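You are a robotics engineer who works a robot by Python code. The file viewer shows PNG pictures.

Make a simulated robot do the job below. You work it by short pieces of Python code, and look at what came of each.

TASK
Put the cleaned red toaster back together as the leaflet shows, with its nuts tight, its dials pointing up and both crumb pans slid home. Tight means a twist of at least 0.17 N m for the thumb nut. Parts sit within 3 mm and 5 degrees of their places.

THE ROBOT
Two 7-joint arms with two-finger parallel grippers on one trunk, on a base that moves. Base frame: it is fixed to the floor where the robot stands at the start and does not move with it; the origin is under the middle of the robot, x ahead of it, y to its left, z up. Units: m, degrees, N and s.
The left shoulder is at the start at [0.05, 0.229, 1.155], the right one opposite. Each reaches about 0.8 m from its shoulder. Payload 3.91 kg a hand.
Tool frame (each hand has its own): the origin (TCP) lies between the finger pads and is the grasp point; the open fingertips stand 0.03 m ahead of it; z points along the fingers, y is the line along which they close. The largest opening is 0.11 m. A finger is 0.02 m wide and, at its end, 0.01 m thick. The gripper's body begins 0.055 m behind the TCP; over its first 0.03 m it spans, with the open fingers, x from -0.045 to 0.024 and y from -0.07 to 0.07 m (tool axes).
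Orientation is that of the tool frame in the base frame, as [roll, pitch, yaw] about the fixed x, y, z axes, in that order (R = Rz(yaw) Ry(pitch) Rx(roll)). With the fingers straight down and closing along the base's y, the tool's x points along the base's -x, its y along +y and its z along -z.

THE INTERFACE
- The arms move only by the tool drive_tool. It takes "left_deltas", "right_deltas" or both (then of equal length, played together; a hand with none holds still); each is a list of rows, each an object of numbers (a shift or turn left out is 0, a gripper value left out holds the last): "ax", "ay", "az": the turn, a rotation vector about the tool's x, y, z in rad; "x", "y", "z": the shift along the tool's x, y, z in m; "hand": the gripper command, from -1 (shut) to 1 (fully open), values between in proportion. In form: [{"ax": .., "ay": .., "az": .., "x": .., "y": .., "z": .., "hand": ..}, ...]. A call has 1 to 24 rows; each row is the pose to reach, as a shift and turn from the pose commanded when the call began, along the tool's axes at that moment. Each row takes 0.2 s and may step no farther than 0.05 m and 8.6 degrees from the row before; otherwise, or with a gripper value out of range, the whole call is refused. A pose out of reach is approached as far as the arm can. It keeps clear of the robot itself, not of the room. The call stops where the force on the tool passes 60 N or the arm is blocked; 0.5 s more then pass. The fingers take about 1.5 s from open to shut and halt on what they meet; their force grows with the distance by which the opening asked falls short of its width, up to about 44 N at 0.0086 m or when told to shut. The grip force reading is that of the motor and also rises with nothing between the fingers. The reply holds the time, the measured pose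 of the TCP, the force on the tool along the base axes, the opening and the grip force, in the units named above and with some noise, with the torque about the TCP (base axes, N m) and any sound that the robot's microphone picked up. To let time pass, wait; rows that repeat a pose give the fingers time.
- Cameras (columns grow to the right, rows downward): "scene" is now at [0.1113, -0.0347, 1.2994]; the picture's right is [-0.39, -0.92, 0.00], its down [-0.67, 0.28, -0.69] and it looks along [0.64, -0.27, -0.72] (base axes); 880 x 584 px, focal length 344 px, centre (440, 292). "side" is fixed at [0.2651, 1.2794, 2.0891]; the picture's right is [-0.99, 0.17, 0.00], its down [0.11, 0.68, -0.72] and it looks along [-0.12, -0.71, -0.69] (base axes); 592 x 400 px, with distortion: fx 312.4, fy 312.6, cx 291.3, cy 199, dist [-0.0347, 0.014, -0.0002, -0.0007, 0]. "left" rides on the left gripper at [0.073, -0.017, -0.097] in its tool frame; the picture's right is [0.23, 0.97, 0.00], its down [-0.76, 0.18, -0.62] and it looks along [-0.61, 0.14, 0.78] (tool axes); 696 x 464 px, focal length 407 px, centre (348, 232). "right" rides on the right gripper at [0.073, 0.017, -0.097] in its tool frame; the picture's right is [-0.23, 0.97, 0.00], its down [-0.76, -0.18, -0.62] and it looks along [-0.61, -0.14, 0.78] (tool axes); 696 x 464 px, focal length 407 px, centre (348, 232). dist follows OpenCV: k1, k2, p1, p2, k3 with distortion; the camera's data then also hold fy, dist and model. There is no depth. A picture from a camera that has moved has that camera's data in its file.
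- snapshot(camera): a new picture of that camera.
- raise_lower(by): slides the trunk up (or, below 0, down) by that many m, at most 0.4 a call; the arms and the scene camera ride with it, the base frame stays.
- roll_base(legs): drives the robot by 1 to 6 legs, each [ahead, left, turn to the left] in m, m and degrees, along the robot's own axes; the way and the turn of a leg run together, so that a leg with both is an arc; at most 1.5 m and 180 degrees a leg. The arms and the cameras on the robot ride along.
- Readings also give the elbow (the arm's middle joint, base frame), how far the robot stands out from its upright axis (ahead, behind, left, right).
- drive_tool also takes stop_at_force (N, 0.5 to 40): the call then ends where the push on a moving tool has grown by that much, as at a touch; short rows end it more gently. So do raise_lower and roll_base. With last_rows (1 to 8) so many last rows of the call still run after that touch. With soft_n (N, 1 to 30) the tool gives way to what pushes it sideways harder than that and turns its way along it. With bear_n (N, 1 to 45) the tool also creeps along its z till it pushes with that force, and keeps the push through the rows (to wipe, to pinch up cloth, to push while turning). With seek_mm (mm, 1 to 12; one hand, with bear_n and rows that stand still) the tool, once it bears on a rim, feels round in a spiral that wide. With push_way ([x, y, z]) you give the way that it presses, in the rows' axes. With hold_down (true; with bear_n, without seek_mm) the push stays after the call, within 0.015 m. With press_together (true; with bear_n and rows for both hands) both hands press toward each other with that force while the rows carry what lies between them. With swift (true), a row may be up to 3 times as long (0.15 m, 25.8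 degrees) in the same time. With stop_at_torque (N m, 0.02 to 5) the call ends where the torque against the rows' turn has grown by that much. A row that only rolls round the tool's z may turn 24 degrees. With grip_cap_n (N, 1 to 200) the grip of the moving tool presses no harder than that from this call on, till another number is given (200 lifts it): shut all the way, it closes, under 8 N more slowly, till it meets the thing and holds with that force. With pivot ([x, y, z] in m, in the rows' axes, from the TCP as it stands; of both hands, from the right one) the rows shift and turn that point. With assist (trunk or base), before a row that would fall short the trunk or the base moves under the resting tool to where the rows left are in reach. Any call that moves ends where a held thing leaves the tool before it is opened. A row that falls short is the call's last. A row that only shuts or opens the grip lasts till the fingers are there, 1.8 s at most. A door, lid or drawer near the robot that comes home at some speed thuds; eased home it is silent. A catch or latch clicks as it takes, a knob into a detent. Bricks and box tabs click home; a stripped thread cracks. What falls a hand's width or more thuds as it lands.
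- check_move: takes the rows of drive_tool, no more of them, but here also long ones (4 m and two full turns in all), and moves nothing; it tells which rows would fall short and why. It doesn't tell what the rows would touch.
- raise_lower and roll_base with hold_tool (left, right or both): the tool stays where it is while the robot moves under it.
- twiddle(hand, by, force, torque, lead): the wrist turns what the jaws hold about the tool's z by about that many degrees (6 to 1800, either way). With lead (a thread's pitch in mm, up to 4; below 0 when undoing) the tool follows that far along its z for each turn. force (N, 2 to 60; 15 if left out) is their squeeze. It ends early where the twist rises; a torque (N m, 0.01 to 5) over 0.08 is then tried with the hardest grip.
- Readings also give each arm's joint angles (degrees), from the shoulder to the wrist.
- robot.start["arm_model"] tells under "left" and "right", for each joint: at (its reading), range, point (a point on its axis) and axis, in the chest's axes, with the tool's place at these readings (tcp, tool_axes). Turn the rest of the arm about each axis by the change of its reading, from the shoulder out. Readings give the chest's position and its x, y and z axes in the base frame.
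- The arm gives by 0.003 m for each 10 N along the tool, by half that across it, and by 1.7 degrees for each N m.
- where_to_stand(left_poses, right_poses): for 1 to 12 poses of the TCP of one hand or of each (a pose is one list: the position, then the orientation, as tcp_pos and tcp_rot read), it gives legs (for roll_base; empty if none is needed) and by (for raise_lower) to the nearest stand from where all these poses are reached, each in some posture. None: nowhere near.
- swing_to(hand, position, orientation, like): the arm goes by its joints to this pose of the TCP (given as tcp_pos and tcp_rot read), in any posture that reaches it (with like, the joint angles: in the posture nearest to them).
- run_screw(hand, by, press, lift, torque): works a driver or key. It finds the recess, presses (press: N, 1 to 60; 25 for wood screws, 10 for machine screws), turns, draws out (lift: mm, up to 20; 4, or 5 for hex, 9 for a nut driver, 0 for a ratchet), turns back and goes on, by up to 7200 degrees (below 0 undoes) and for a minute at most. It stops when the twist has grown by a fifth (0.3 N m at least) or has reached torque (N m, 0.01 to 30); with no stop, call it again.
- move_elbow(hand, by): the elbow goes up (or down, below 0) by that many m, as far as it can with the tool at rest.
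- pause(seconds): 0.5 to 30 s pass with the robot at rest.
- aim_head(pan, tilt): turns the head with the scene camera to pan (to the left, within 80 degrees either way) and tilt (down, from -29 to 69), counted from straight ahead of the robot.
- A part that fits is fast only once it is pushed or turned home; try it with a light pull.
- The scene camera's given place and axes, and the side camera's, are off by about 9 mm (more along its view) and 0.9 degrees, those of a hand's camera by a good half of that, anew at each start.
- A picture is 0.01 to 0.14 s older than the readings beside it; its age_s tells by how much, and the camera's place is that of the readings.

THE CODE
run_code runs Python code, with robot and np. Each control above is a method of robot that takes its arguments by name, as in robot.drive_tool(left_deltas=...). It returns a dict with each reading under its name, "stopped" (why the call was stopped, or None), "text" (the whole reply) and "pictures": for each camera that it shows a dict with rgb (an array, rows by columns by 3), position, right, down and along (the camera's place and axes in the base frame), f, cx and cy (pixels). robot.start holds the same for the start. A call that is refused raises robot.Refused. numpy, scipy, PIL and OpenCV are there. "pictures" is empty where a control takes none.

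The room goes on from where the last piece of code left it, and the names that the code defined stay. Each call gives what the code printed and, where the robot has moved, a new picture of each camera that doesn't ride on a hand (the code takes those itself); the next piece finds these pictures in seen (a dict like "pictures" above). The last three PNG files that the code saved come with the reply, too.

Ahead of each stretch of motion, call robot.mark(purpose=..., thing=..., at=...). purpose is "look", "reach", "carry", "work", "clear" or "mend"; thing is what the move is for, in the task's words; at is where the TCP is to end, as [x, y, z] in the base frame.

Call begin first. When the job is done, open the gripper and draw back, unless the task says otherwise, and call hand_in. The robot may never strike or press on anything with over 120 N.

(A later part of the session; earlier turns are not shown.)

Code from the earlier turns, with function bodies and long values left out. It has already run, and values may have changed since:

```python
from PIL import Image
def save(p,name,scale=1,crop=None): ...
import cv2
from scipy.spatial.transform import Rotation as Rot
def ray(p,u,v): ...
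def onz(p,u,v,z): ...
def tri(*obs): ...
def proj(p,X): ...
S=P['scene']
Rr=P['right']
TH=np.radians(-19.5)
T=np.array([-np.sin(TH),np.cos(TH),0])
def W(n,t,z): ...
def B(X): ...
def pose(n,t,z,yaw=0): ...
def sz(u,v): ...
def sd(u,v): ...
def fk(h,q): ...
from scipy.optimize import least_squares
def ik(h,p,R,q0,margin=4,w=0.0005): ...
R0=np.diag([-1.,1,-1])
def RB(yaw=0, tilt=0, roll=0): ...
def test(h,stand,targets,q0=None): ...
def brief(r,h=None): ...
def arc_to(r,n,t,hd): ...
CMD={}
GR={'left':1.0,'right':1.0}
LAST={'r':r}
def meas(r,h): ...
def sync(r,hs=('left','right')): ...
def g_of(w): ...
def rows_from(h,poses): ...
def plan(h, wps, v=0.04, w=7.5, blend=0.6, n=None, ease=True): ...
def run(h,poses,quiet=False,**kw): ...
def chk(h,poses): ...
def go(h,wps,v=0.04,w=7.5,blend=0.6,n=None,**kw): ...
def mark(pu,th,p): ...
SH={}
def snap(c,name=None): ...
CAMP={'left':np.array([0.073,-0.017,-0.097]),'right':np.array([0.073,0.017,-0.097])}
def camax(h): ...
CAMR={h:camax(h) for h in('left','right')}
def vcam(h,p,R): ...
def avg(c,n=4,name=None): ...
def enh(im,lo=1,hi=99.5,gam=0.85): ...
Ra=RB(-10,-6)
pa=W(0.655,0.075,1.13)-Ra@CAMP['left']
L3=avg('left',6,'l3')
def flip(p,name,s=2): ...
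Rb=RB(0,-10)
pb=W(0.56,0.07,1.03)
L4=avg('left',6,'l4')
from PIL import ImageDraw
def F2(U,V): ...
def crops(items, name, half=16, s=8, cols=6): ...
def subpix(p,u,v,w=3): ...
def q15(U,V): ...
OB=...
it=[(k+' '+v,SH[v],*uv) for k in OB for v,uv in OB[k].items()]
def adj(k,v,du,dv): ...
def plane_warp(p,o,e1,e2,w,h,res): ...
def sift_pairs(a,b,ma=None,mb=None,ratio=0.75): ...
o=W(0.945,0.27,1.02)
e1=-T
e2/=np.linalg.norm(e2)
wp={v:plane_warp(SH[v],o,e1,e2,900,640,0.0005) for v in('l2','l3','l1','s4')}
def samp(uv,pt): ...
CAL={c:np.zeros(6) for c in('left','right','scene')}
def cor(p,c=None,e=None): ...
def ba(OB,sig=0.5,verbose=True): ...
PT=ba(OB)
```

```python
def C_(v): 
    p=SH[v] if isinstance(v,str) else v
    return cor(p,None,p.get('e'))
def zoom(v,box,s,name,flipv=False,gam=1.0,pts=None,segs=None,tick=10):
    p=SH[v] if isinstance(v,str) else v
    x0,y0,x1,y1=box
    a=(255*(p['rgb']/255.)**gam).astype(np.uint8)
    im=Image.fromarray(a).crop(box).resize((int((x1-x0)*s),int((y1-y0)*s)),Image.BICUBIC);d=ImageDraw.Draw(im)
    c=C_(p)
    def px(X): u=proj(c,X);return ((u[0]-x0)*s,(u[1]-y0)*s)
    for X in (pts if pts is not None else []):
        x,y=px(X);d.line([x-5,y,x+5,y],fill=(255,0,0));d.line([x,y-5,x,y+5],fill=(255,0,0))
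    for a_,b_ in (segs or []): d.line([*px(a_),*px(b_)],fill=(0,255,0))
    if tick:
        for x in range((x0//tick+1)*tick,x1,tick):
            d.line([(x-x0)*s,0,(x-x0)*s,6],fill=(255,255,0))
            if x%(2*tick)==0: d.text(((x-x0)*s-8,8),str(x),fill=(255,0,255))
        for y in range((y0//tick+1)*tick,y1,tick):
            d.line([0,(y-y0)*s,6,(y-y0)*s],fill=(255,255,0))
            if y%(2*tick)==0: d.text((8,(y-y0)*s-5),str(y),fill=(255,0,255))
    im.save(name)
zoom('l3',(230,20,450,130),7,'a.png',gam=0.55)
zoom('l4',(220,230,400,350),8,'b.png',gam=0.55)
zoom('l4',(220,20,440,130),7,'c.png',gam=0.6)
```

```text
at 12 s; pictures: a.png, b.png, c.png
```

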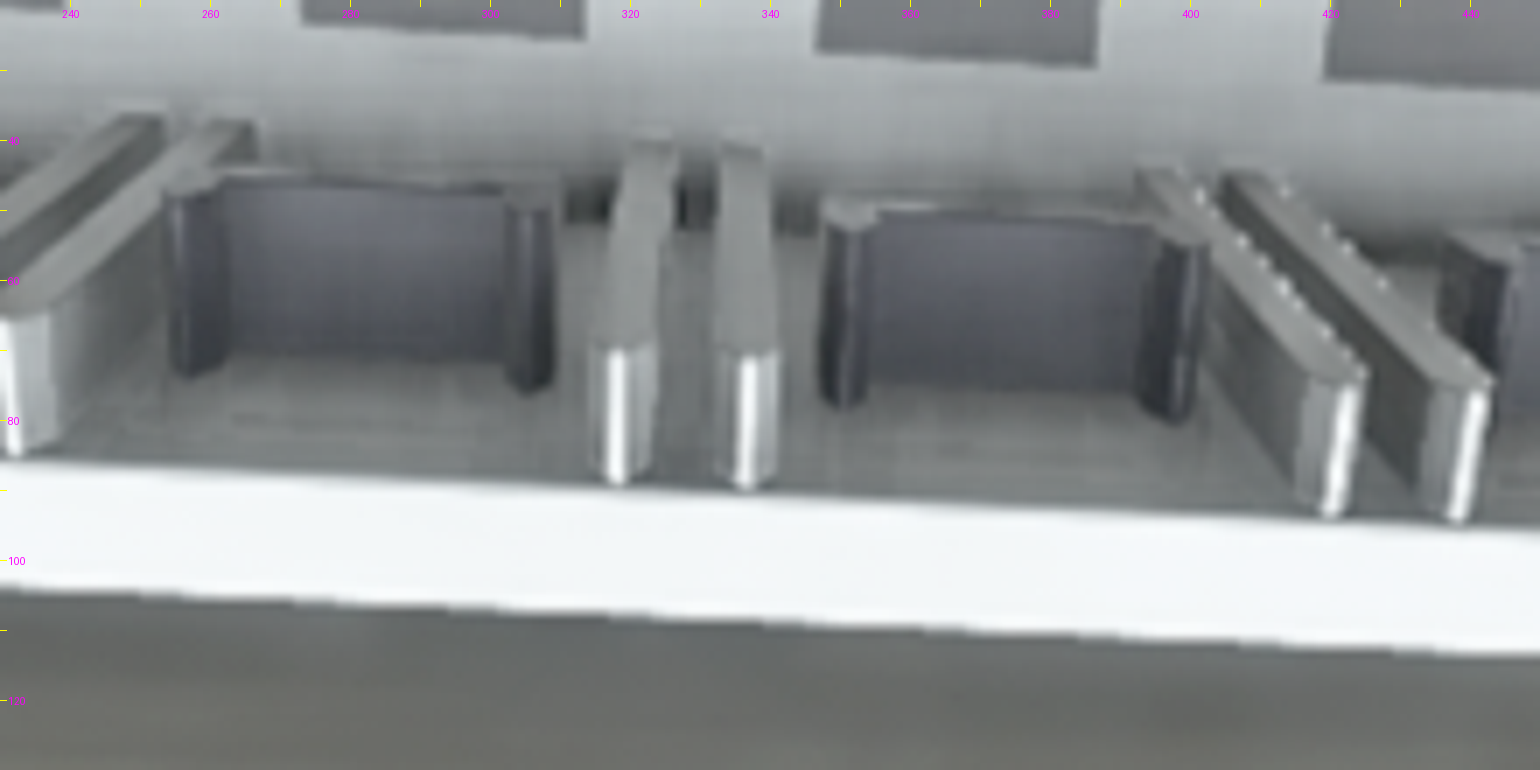

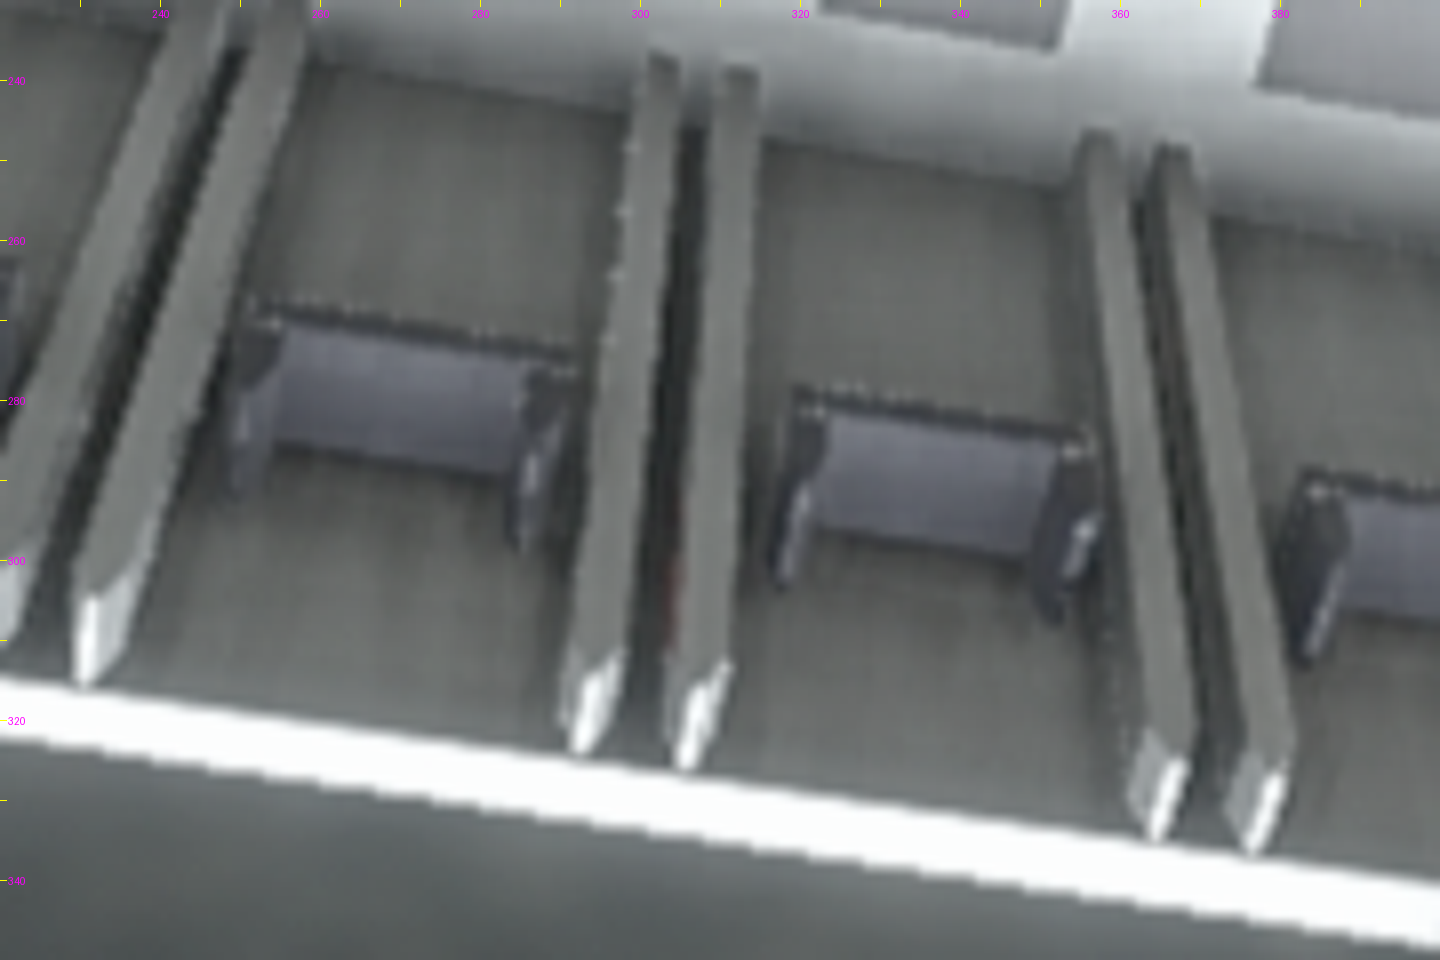

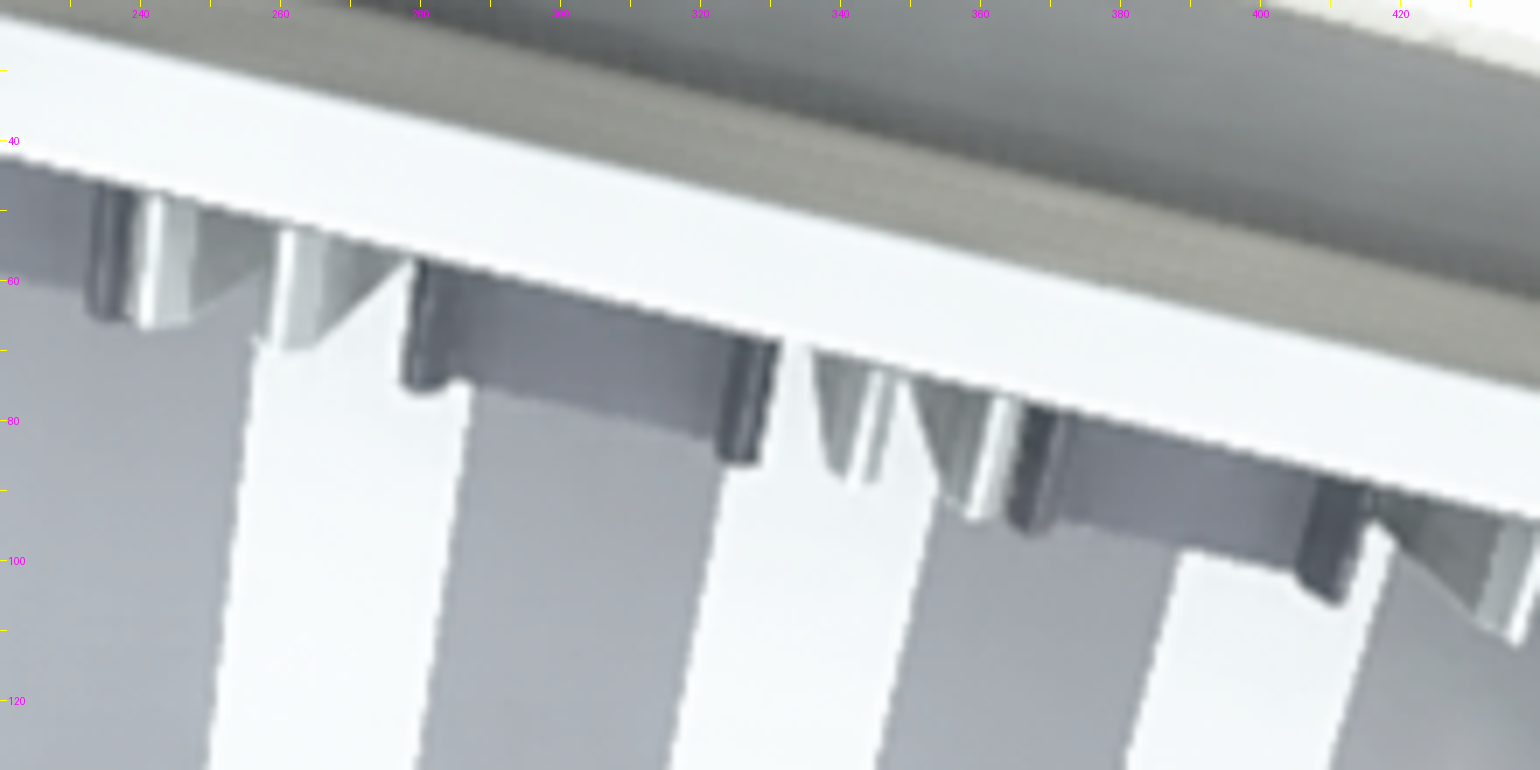

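```python
def t2(*obs): 
    X,e=tri(*[(C_(v),u,w) for v,u,w in obs]);return B(X),e
a3=lambda x,y:('l3',230+x/7,20+y/7);a4=lambda x,y:('l4',220+x/8,230+y/8);c4=lambda x,y:('l4',220+x/7,20+y/7)
for n,a,b in [('ridge wall a',(618,486),(581,752)),('ridge wall b',(745,490),(686,768)),('ridge in a',(617,350),(598,672)),('ridge in b',(750,356),(700,686)),
 ('cr3 fl front a',(222,190),(283,328)),('cr3 fl front b',(503,196),(525,368)),('cr3 fl back a',(228,352),(272,440)),('cr3 fl back b',(505,362),(505,474)),('lip a',(188,374),(236,496)),('lip b',(530,390),(520,550)),
 ('cr2 back a',(868,378),(815,525)),('cr2 back b',(1140,392),(1032,556)),('guide foot a',(650,142),(664,52)),('guide foot b',(741,147),(741,66))]:
    print(n,*t2(a3(*a),a4(*b)))
def oz(v,u,w,z): return B(onz(C_(v),u,w,z))
for z in(0.903,0.906):
  print('z',z)
  for n,o in [('back inner',a3(100,467)),('back inner',a3(1400,520)),('back outer',a3(100,592)),('back outer',a3(1400,650)),('back inner4',a4(100,690)),('back inner4',a4(1400,878)),('front inner',c4(100,182)),('front inner',c4(1500,512)),('front outer',c4(100,42)),('front outer',c4(1500,378)),('fr ridge',c4(288,232)),('fr ridge',c4(152,198)),('fr ridge',c4(1000,400)),('fr ridge',c4(878,372))]:
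    print(n,oz(*o,z))
print('rack A',oz('l1',*q15(744,128),.7795),oz('l1',*q15(723,153),.7795),oz('l1',*q15(906,253),.7795),oz('l1',*q15(884,274),.7795))
zoom('l1',(470,70,620,200),7,'a.png');zoom('l3',(540,70,660,260),6,'b.png')
```

```text
ridge wall a [0.7063 0.0677 0.9093] [0.0002, 0.0002]
ridge wall b [0.7061 0.0773 0.9097] [0.0003, 0.0003]
ridge in a [0.6967 0.0676 0.9095] [0.0003, 0.0003]
ridge in b [0.6967 0.0771 0.9093] [0.0001, 0.0001]
cr3 fl front a [0.6933 0.0332 0.8693] [0.0, 0.0]
cr3 fl front b [0.6923 0.0569 0.871 ] [0.0002, 0.0002]
cr3 fl back a [0.7056 0.0336 0.8711] [0.0003, 0.0003]
cr3 fl back b [0.7053 0.057  0.8711] [0.0002, 0.0002]
lip a [0.7056 0.0317 0.8809] [0.0002, 0.0002]
lip b [0.7051 0.0597 0.8831] [0.0001, 0.0001]
cr2 back a [0.7049 0.0884 0.8722] [0.0005, 0.0005]
cr2 back b [0.7051 0.1116 0.8714] [0.0001, 0.0001]
guide foot a [0.6971 0.0676 0.7942] [0.0002, 0.0002]
guide foot b [0.6971 0.0772 0.7942] [0.0001, 0.0001]
z 0.903
back inner [0.7082 0.0281 0.903 ]
back inner [0.7075 0.1282 0.903 ]
back outer [0.7177 0.0274 0.903 ]
back outer [0.7176 0.1298 0.903 ]
back inner4 [0.7126 0.024  0.903 ]
back inner4 [0.7129 0.1488 0.903 ]
front inner [0.5305 0.0082 0.903 ]
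front inner [0.5303 0.1195 0.903 ]
front outer [0.5211 0.0073 0.903 ]
front outer [0.5206 0.1162 0.903 ]
fr ridge [0.5309 0.0223 0.903 ]
fr ridge [0.5308 0.0121 0.903 ]
fr ridge [0.5308 0.078  0.903 ]
fr ridge [0.5309 0.0682 0.903 ]
z 0.906
back inner [0.7076 0.0287 0.906 ]
back inner [0.7069 0.1274 0.906 ]
back outer [0.7169 0.028  0.906 ]
back outer [0.7168 0.129  0.906 ]
back inner4 [0.71   0.0243 0.906 ]
back inner4 [0.7102 0.1476 0.906 ]
front inner [0.5302 0.0087 0.906 ]
front inner [0.53   0.1187 0.906 ]
front outer [0.5209 0.0079 0.906 ]
front outer [0.5204 0.1154 0.906 ]
fr ridge [0.5305 0.0226 0.906 ]
fr ridge [0.5304 0.0126 0.906 ]
fr ridge [0.5305 0.0777 0.906 ]
fr ridge [0.5305 0.068  0.906 ]
rack A [0.7228 0.3337 0.7795] [0.7231 0.3137 0.7795] [0.8966 0.3322 0.7795] [0.8982 0.3111 0.7795]
at 12 s; pictures: a.png, b.png
```

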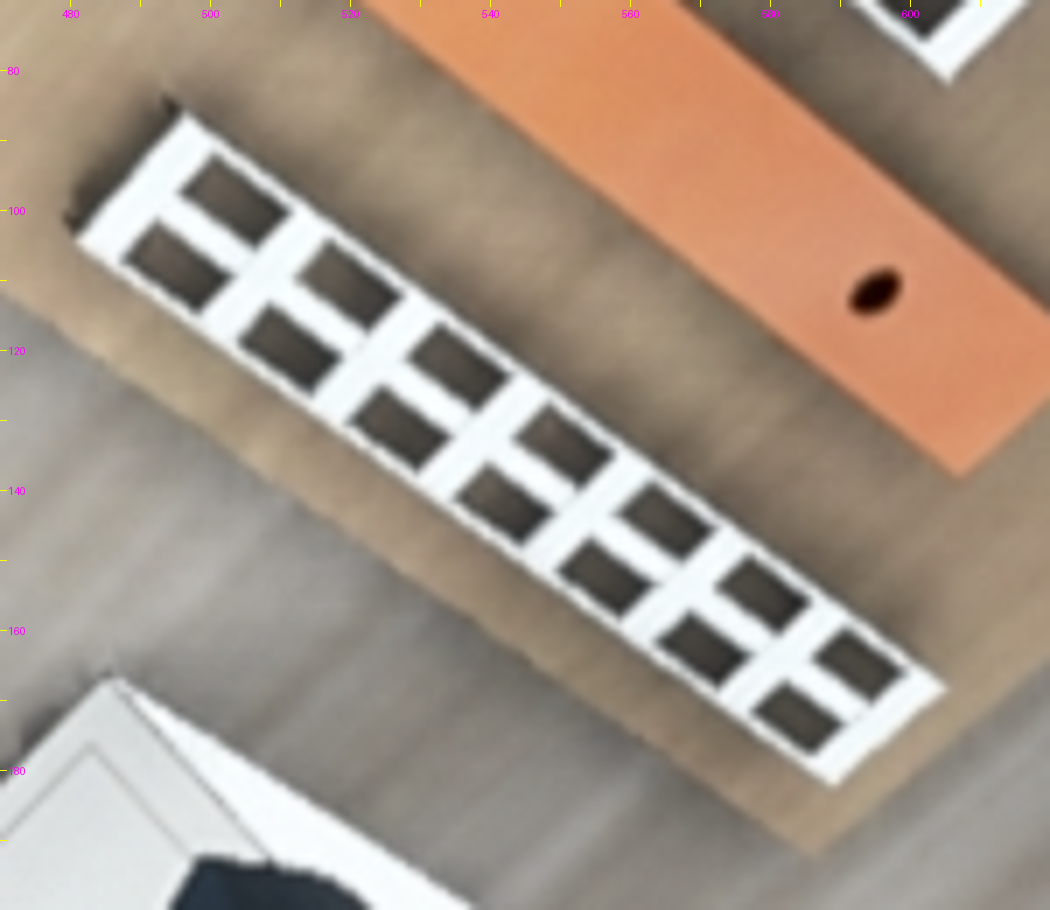

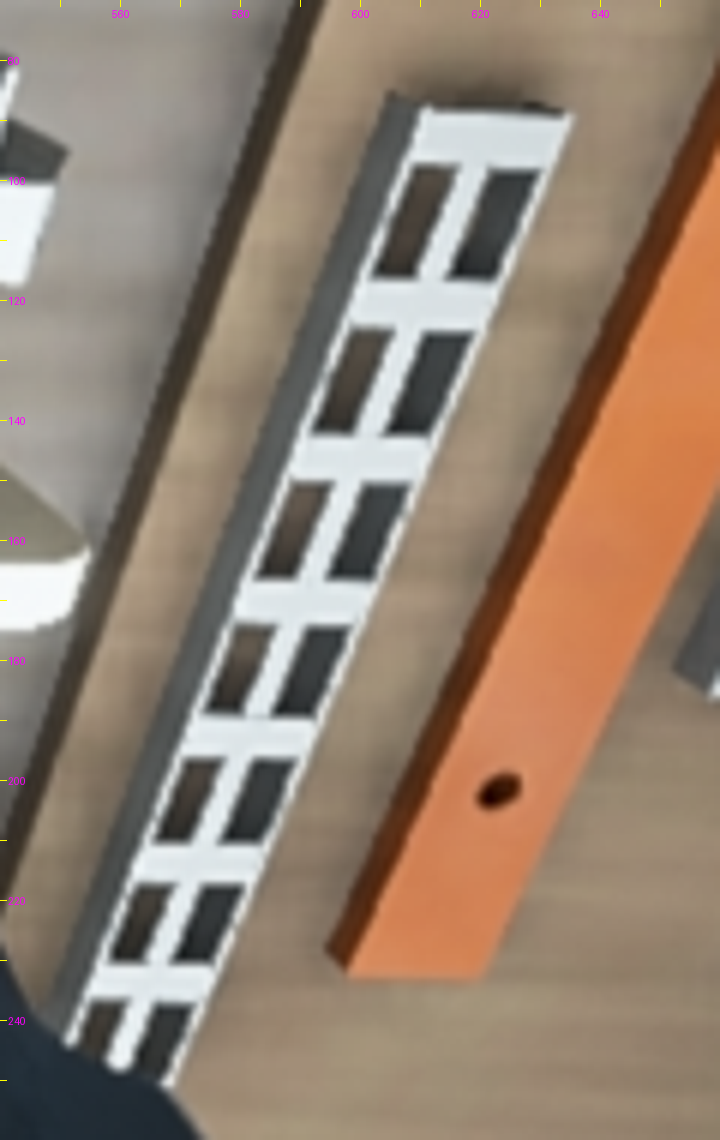

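```python
LF=np.array([B(PT[k]) for k in PT if k.startswith('lfl3')])
A_=np.c_[np.ones(len(LF)),LF[:,1],LF[:,2]];co=np.linalg.lstsq(A_,LF[:,0],rcond=None)[0];print('leaflet n=',co, [round(co@[1,0.26,z],3) for z in(0.77,0.86,0.9,1.0)])
def onplane(v,u,w,p0,nn):
    o,d=ray(C_(v),u,w);return B(o+d*((p0-o)@nn)/(d@nn))
p0=W(co[0],0,0);nn=W(1,-co[1],-co[2])
print(onplane('l1',*q15(728,251),p0,nn),onplane('l2',*F2(143,260),p0,nn),onplane('l2',*F2(143,800),p0,nn),onplane('l3',*F2(1262,658),p0,nn))
a1=lambda x,y:('l1',470+x/7,70+y/7)
cs_=[oz(*a1(*c),.7795) for c in[(186,113),(76,241),(946,687),(833,787)]];print(np.array(cs_),np.mean(cs_,0))
pg=W(0.765,0.3225,0.93)
ps=plan('left',[(W(0.68,0.28,1.02),RB(0,-4),g_of(0.06)),(pg,RB(0,0),g_of(0.036)),(W(0.80,0.3225,0.80),RB(),None)]);chk('left',ps)
```

```text
leaflet n= [ 0.3617 -0.0542  0.5716] [np.float64(0.788), np.float64(0.839), np.float64(0.862), np.float64(0.919)]
[0.7871 0.2573 0.7687] [0.9331 0.255  1.0238] [0.8402 0.2558 0.8613] [ 0.7973 -0.1755  0.7453]
[[0.7239 0.3335 0.7795]
 [0.7239 0.3112 0.7795]
 [0.8971 0.3334 0.7795]
 [0.8976 0.3111 0.7795]] [0.8106 0.3223 0.7795]
check: every row is in reach
at 12 s; pictures: scene, side
```

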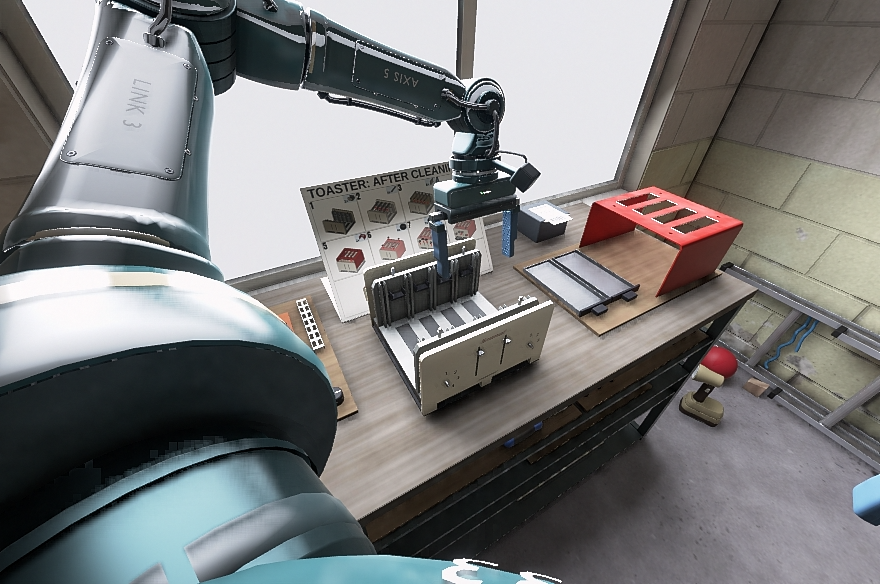

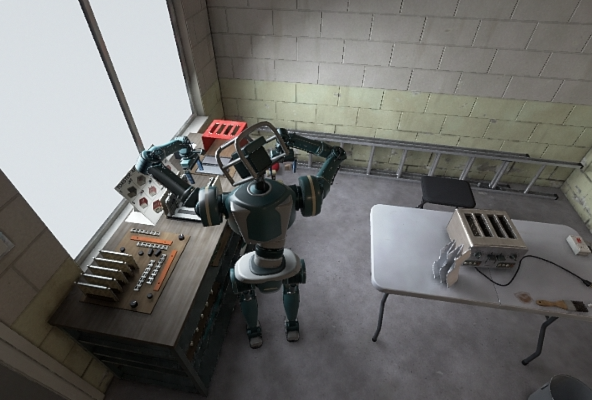

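```python
pg=W(0.748,0.3223,0.905)
mark('reach','bread rack 1',W(0.7856,0.3223,0.80))
r=go('left',[(W(0.67,0.29,1.01),RB(0,-4),g_of(0.06)),(pg,RB(0,0),g_of(0.038))])
L5=avg('left',4,'l5')
def rect(n0,n1,t0,t1,z):
    c=[W(n0,t0,z),W(n1,t0,z),W(n1,t1,z),W(n0,t1,z)];return [(c[i],c[(i+1)%4]) for i in range(4)]
zoom('l5',(0,0,696,464),2,'a.png',segs=rect(0.7239,0.8973,0.3112,0.3334,0.7795),tick=20)
```

```text
left B [0.7497 0.3206 0.9022] rot [-179.9, -0.2, 160.4] F(B) [-0.3  0.5  0.2] M(B) [ 0.    0.05 -0.01] w 0.0377 gf 0.0 q [22.9, 106.5, -51.2, 96.2, -75.9, 61.9, -117.1]
t 15.0 stopped None
  > left joints allow a turn about the tool's z of: [50.0, -350.0]
  err mm [ 1.7 -1.7 -2.8] deg [-0.1  0.2 -0.1]
at 15 s; pictures: scene, side, a.png
```

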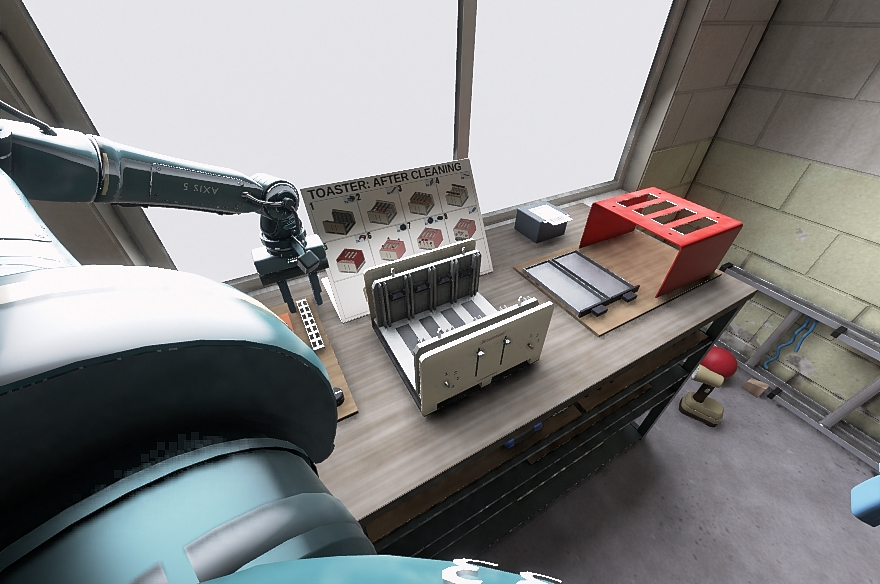

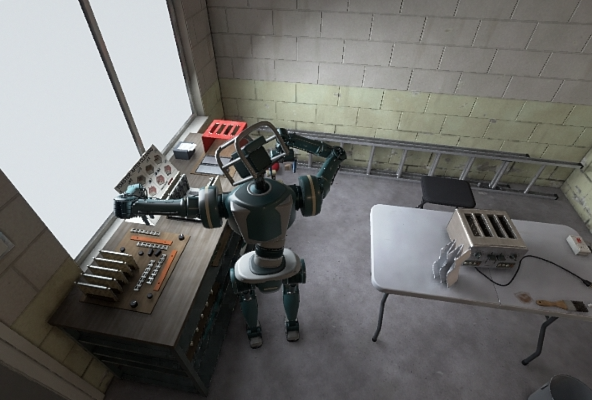

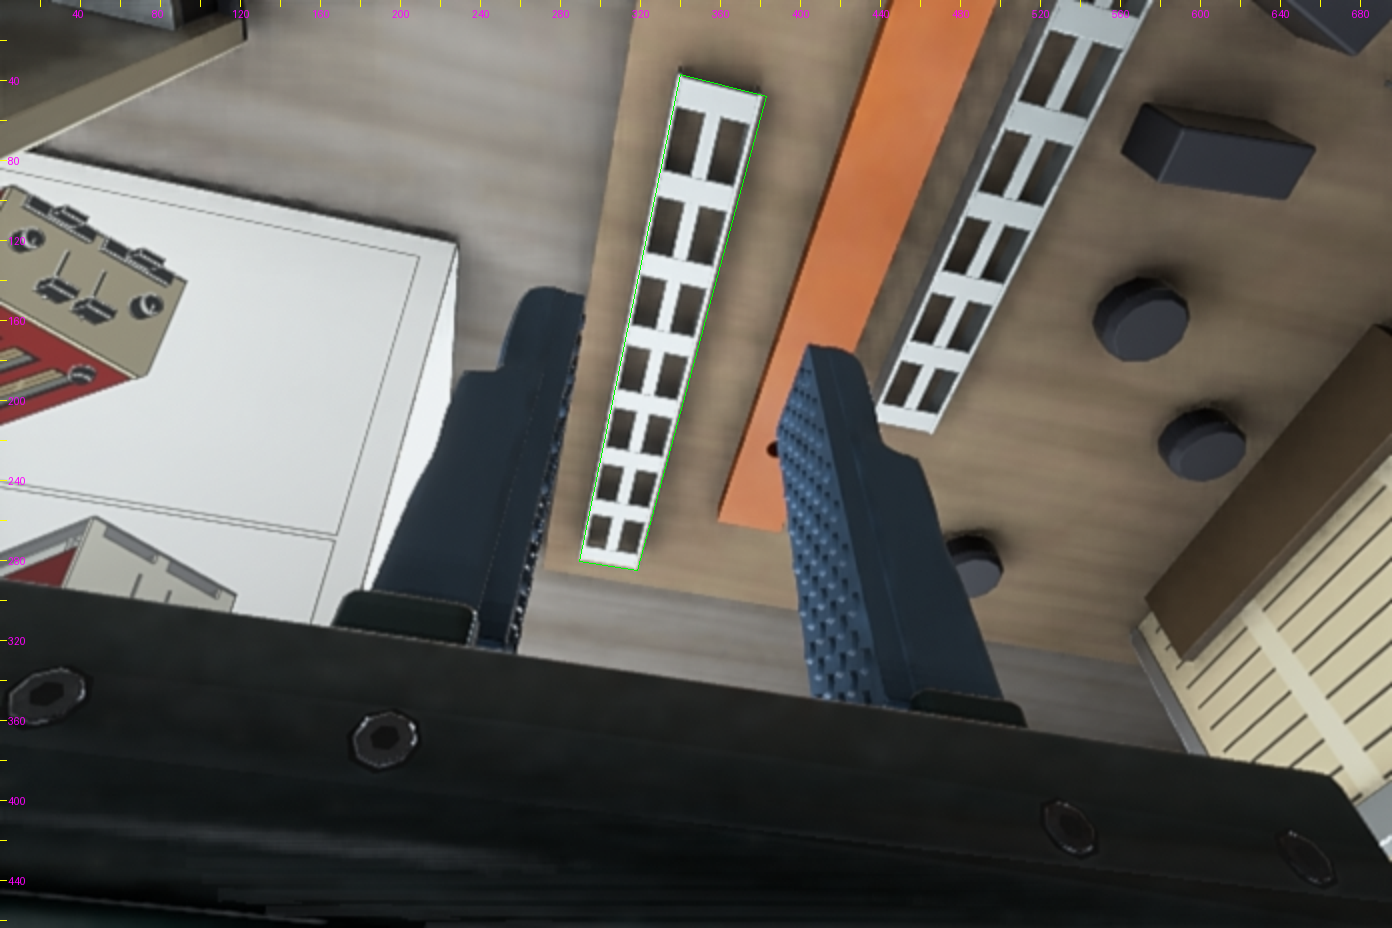

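```python
def toolray(v,u,w):
    p=SH[v];o,d=ray(C_(v),u,w);return p['R'].T@(o-p['tcp']),p['R'].T@d
for nm,obs in [('near',[('l4',497.5,193.5,.055),('l5',405,172.5,.01885)]),('far',[('l4',477.5,232.5,.055),('l5',388.5,214.5,.01885)])]:
    A=np.zeros((3,3));b=np.zeros(3)
    for v,u,w,y in obs:
        o,d=toolray(v,u,w);o=o-np.array([0,y,0]);M=np.eye(3)-np.outer(d,d);A+=M;b+=M@o
    print(nm,np.linalg.solve(A,b))
zoom('l5',(320,25,400,75),10,'a.png',segs=rect(0.7239,0.8973,0.3112,0.3334,0.7795))
zoom('l5',(270,250,350,300),10,'b.png',segs=rect(0.7239,0.8973,0.3112,0.3334,0.7795))
def resync(h,n=3):
    rs=[robot.snapshot(camera=h) for i in range(n)]
    if h+'_tcp_pos' not in rs[0]: rs=[LAST['r']]
    ms=[meas(x,h) for x in rs]
    CMD[h]=(np.mean([m[0] for m in ms],0),Rot.from_matrix(np.array([m[1] for m in ms])).mean().as_matrix())
    return np.array([B(m[0]) for m in ms])
print(resync('left',5))
```

```text
near [ 0.0124 -0.0024  0.021 ]
far [-0.0033 -0.0034  0.0183]
[[0.7497 0.3206 0.9022]]
at 15 s; pictures: a.png, b.png
```

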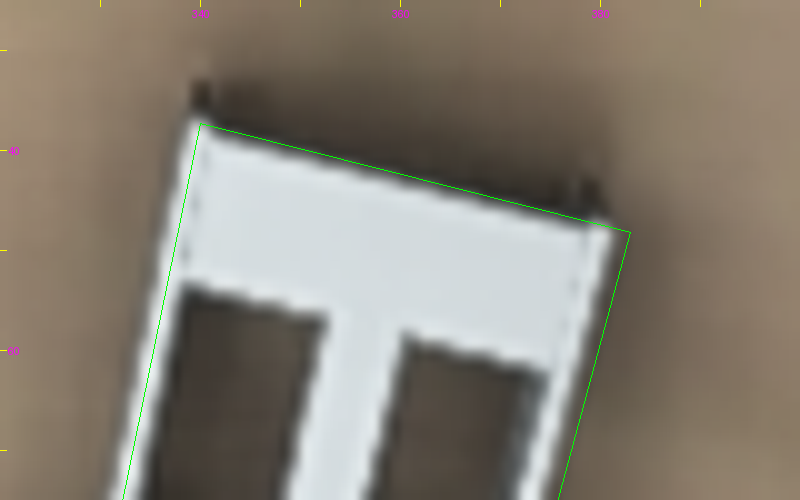

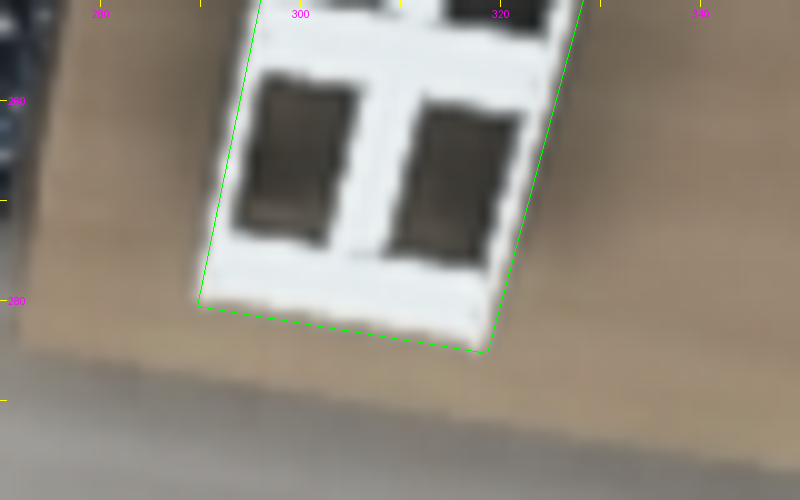

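```python
ps_=[snap('left') for i in range(3)];print([p['position'] for p in ps_])
def rs(h): CMD[h]=meas(LAST['r'],h)
rs('left')
r=go('left',[(W(0.7855,0.3218,0.85),RB()),(W(0.7855,0.3218,0.808),RB())],v=0.03)
rs('left')
r=go('left',[(W(0.7855,0.3218,0.795),RB())],n=6,stop_at_force=3)
```

```text
[array([0.7393, 0.0589, 0.999 ]), array([0.7393, 0.0589, 0.999 ]), array([0.7393, 0.0589, 0.999 ])]
left B [0.7868 0.3209 0.8098] rot [179.9, 0.4, 160.3] F(B) [ 0.9 -0.  -0.2] M(B) [-0.02 -0.04 -0.04] w 0.0377 gf 0.1 q [19.0, 91.8, -52.0, 79.8, -81.8, 57.8, -123.0]
t 16.3 stopped None
  > left joints allow a turn about the tool's z of: [40.0, -290.0]
  err mm [ 1.3 -0.9  1.8] deg [ 0.1 -0.4 -0.2]
left B [0.7844 0.3259 0.7991] rot [179.7, 0.0, 161.0] F(B) [-0.  -0.5 -0.5] M(B) [-0.02  0.03 -0.03] w 0.0377 gf 0.1 q [18.3, 91.2, -52.7, 79.5, -81.7, 56.8, -122.6]
t 18.1 stopped stopped in row 6 (left hand): the force on the tool changed by as much as was asked; the commanded pose now lies on the row's line, as far along as the tool got
  > left joints allow a turn about the tool's z of: [40.0, -290.0]
  > stopped in row 6 (left hand): the force on the tool changed by as much as was asked; the commanded pose now lies on the row's line, as far along as the tool got
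  err mm [-1.1  4.1  4.1] deg [0.3 0.  0.5]
at 18 s; pictures: scene, side
```

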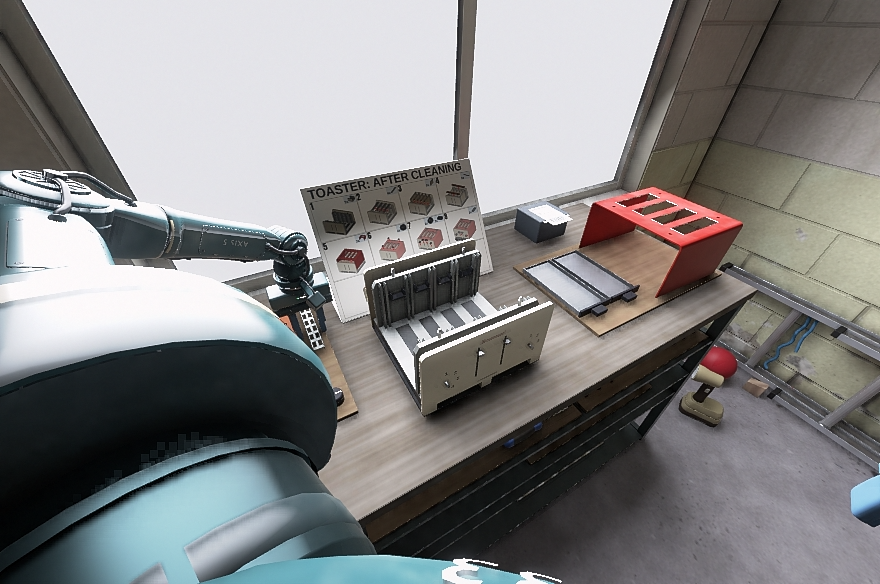

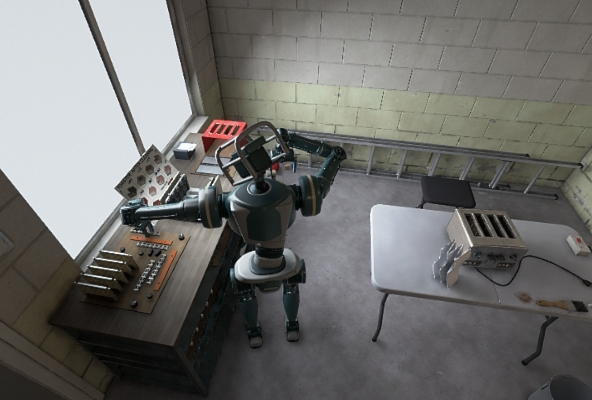

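```python
print(LAST['r']['text'])
def tcp_of(p):
    h=p['cam'];A=np.array([p['right'],p['down'],p['along']]).T;R=A@np.linalg.inv(CAMR[h]);return p['position']-R@CAMP[h]
L6=avg('left',2,'l6');print(B(tcp_of(L6)),B(tcp_of(L5)))
zoom('l6',(0,0,696,464),2,'a.png',segs=rect(0.7242,0.8968,0.3107,0.3329,0.7795),tick=20)
```

```text
clock: 18.1
left_tcp_pos: [0.8482, 0.0454, 0.7991]
left_tcp_rot: [179.7, 0.0, 161.0]
left_force: [-0.2, -0.5, -0.5]
left_moment: [-0.01, 0.04, -0.03]
left_grip_width: 0.0377
left_finger_force: 0.1
left_joint angles: [18.3, 91.2, -52.7, 79.5, -81.7, 56.8, -122.6]
left_elbow: [0.7692, 0.2826, 1.1516]
right_tcp_pos: [0.0913, 0.0265, 1.1092]
right_tcp_rot: [179.9, 0.1, 89.7]
right_force: [-0.4, 0.8, 0.2]
right_moment: [0.02, 0.0, -0.02]
right_grip_width: 0.1099
right_finger_force: 0.0
right_joint angles: [89.6, 37.8, -59.3, 123.8, -72.2, 115.0, -90.1]
right_elbow: [-0.1785, 0.0447, 1.1636]
left joints allow a turn about the tool's z of: [40.0, -290.0]
trunk travel left (down, up): [-0.377, 0.126]
robot x, y, heading: [0.2261, 0.3513, -90.4]
stands out: [0.378, 0.295, 0.666, 0.475]
chest position: [0.2292, 0.349, 1.1578]
chest axes: [[-0.003, -1.0, 0.0001], [1.0, -0.003, 0.0001], [-0.0001, 0.0001, 1.0]]
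head pan, tilt: [41.9, 39.9]
stopped in row 6 (left hand): the force on the tool changed by as much as was asked; the commanded pose now lies on the row's line, as far along as the tool got
[0.7848 0.3238 0.7997] [0.7502 0.3194 0.902 ]
at 18 s; pictures: a.png
```

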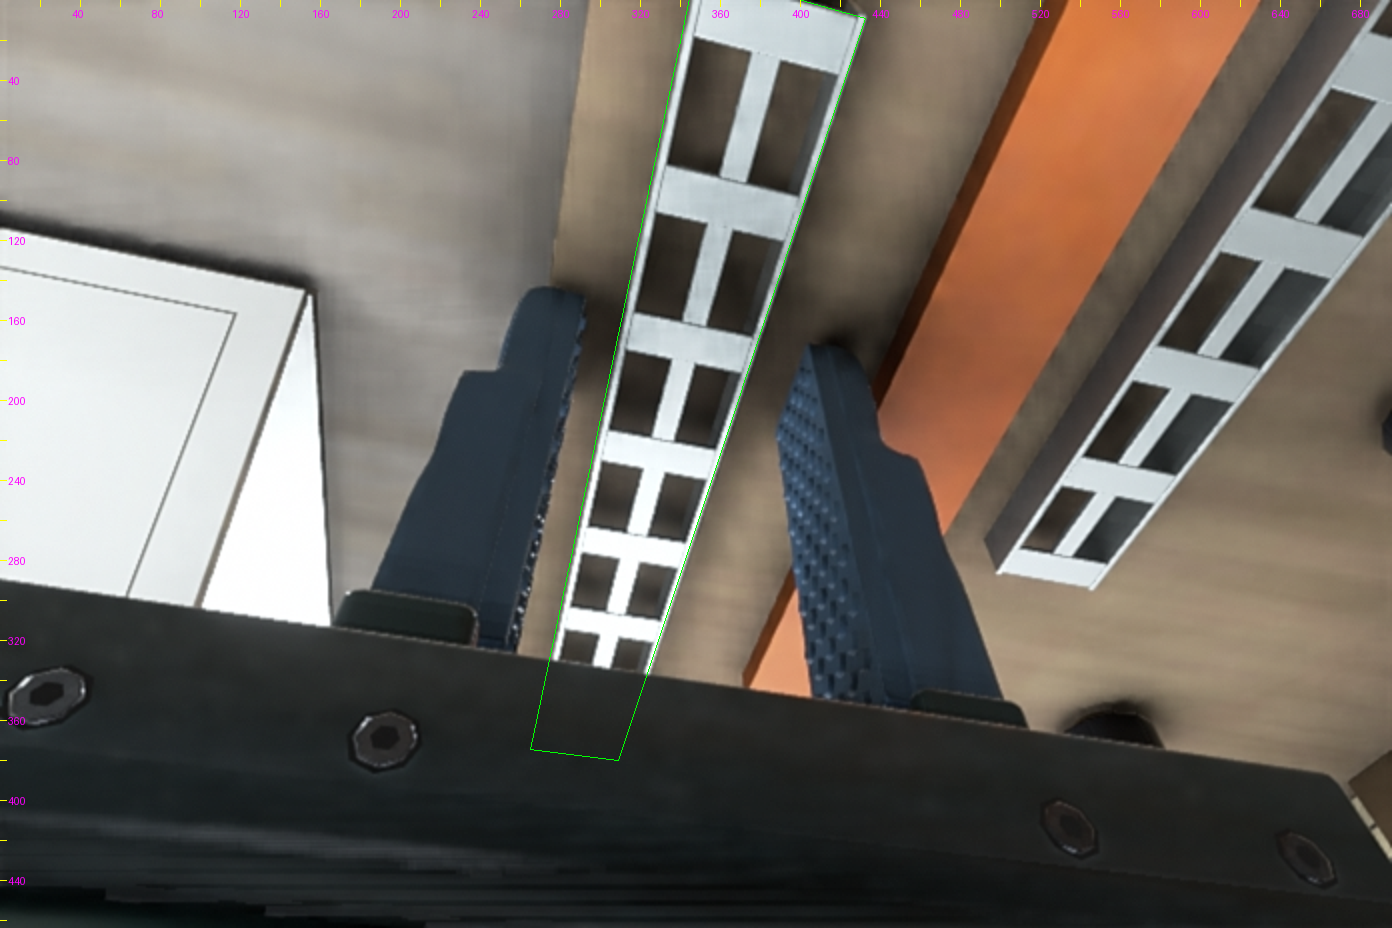

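```python
for v in['l1','l2','l3','l4','l5','l6']:
    p=SH[v];print(v,np.round(1000*p['R'].T@(tcp_of(p)-p['tcp']),1))
q=robot.snapshot(camera='left');print(q.keys());print(q['text'])
r=robot.pause(seconds=0.5);LAST['r']=r;brief(r,'left');print(B(tcp_of(snap('left'))),r['chest position'])
```

```text
l1 [-1.8  1.8  0.8]
l2 [-1.4  0.5  0.6]
l3 [-1.5 -1.3  0.5]
l4 [ 0.   0.8 -2.2]
l5 [-0.6 -1.2  0.2]
l6 [-0.4 -2.1 -0.6]
dict_keys(['stopped', 'text', 'taken', 'pictures'])
taken
left B [0.7845 0.3257 0.7991] rot [179.7, 0.0, 161.0] F(B) [-0.2  0.5  0.3] M(B) [0.   0.   0.03] w 0.0377 gf 0.0 q [18.3, 91.2, -52.6, 79.5, -81.8, 56.8, -122.6]
t 18.6 stopped None
[0.7847 0.3237 0.7997] [0.2292, 0.349, 1.1578]
at 19 s; pictures: scene, side
```

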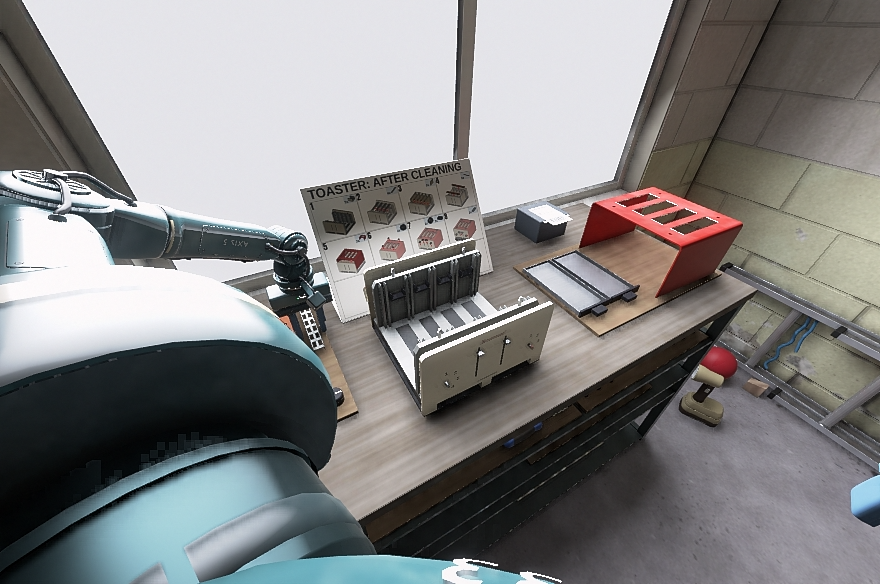

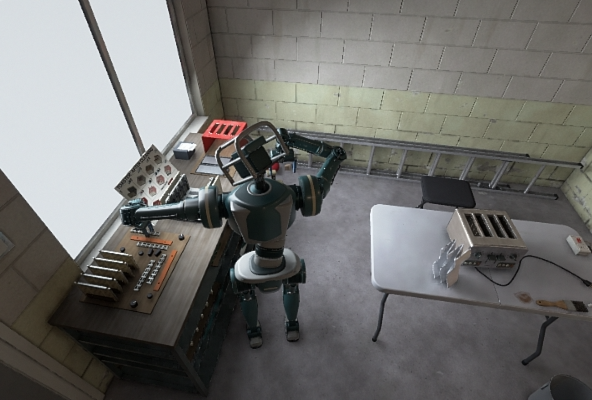

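```python
def mkcam(sg):
    az=np.radians(13.13);po=np.radians(38.52)
    rt=np.array([sg*np.sin(az),np.cos(az),0]);al=np.array([-np.sin(po)*np.cos(az),sg*np.sin(po)*np.sin(az),np.cos(po)])
    return np.array([rt,np.cross(al,rt),al]).T
print(CAMR['left']-mkcam(1),CAMR['right']-mkcam(-1))
CAMR={'left':mkcam(1),'right':mkcam(-1)}
def pose_of(p):
    h=p['cam'];A=np.array([p['right'],p['down'],p['along']]).T;U,_,Vt=np.linalg.svd(A);R=U@Vt@CAMR[h].T
    return p['position']-R@CAMP[h],R
def snap(c,name=None):
    p=dict(robot.snapshot(camera=c)['pictures'][c]);p['cam']=c
    if c in('left','right'): p['tcp'],p['R']=pose_of(p)
    if name: SH[name]=p
    return p
for v in['l1','l2','l3','l4','l5','l6']: SH[v]['tcp'],SH[v]['R']=pose_of(SH[v])
def now(h): p=snap(h);return p['tcp'],p['R']
def rs(h): CMD[h]=now(h)
def ytr(R):
    M=Rot.from_euler('z',-TH).as_matrix()@R@R0.T;e=Rot.from_matrix(M).as_euler('xyz',degrees=True);return np.round([e[2],-e[1],e[0]],2)
def rep(r,h,tgt=None):
    p,R=now(h)
    print(h,'at',B(p),'yaw,tilt,roll',ytr(R),'F',np.round(B(np.array(r[h+'_force'])),1),'M',np.round(B(np.array(r[h+'_moment'])),2),'w',r[h+'_grip_width'],'gf',r[h+'_finger_force'],'q',np.round(r[h+'_joint angles']).astype(int),'t',r['clock'],('err '+str(np.round(1000*B(p-tgt),1))) if tgt is not None else '')
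    for l in r['text'].split('\n'):
        if not l.startswith(('left_','right_','clock','trunk travel','robot x','stands out','chest','head pan','left joints','right joints')): print('  >',l)
    return p,R
def run(h,poses,**kw):
    for i in range(0,len(poses),24):
        ch=poses[i:i+24]
        r=robot.drive_tool(**{h+'_deltas':rows_from(h,ch)},**kw)
        LAST['r']=r;GR[h]=ch[-1][2];CMD[h]=(ch[-1][0],ch[-1][1])
        if r['stopped']: break
    p,R=rep(r,h,poses[-1][0])
    if r['stopped'] or any(k in kw for k in('bear_n','soft_n','seek_mm')) or np.linalg.norm(p-poses[-1][0])>0.01: CMD[h]=(p,R)
    return r
def go(h,wps,v=0.04,w=7.5,blend=0.6,n=None,sy=True,**kw):
    if sy: rs(h)
    return run(h,plan(h,wps,v,w,blend,n),**kw)
def grip(h,g,**kw):
    r=robot.drive_tool(**{h+'_deltas':[dict(hand=float(g))]},**kw);LAST['r']=r;GR[h]=g;rep(r,h);return r
r=go('left',[(W(0.7855,0.3218,0.8010),RB(),g_of(0.03))],n=2)
r=grip('left',-1,grip_cap_n=25)
L7=snap('left','l7')
RK=W(0.8105,0.3218,0.7795)
off=L7['R'].T@(RK-L7['tcp']);print('rack top centre in tool',off)
zoom('l7',(0,0,696,464),2,'a.png',segs=rect(0.7242,0.8968,0.3107,0.3329,0.7795),tick=20)
```

```text
[[-0.0013 -0.0013  0.0011]
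 [ 0.0003 -0.0004 -0.0017]
 [ 0.0006  0.0014  0.0011]] [[ 0.0004  0.0001 -0.0003]
 [ 0.     -0.0012  0.0022]
 [-0.0024  0.0002  0.0001]]
left at [0.7839 0.3219 0.7988] yaw,tilt,roll [-0.15 -0.28 -0.18] F [-0.6  0.2 -0.2] M [-0.01 -0.03  0.02] w 0.0297 gf 0.0 q [  18   91  -52   79  -81   57 -124] t 19.3 err [-1.6  0.1 -2.2]
left at [0.7839 0.3218 0.7989] yaw,tilt,roll [-0.15 -0.28 -0.18] F [ 0.3  0.1 -0.3] M [0.   0.02 0.02] w 0.0213 gf 25.0 q [  18   91  -52   79  -81   57 -124] t 20.3 
rack top centre in tool [-0.0267  0.0002  0.0193]
at 20 s; pictures: scene, side, a.png
```

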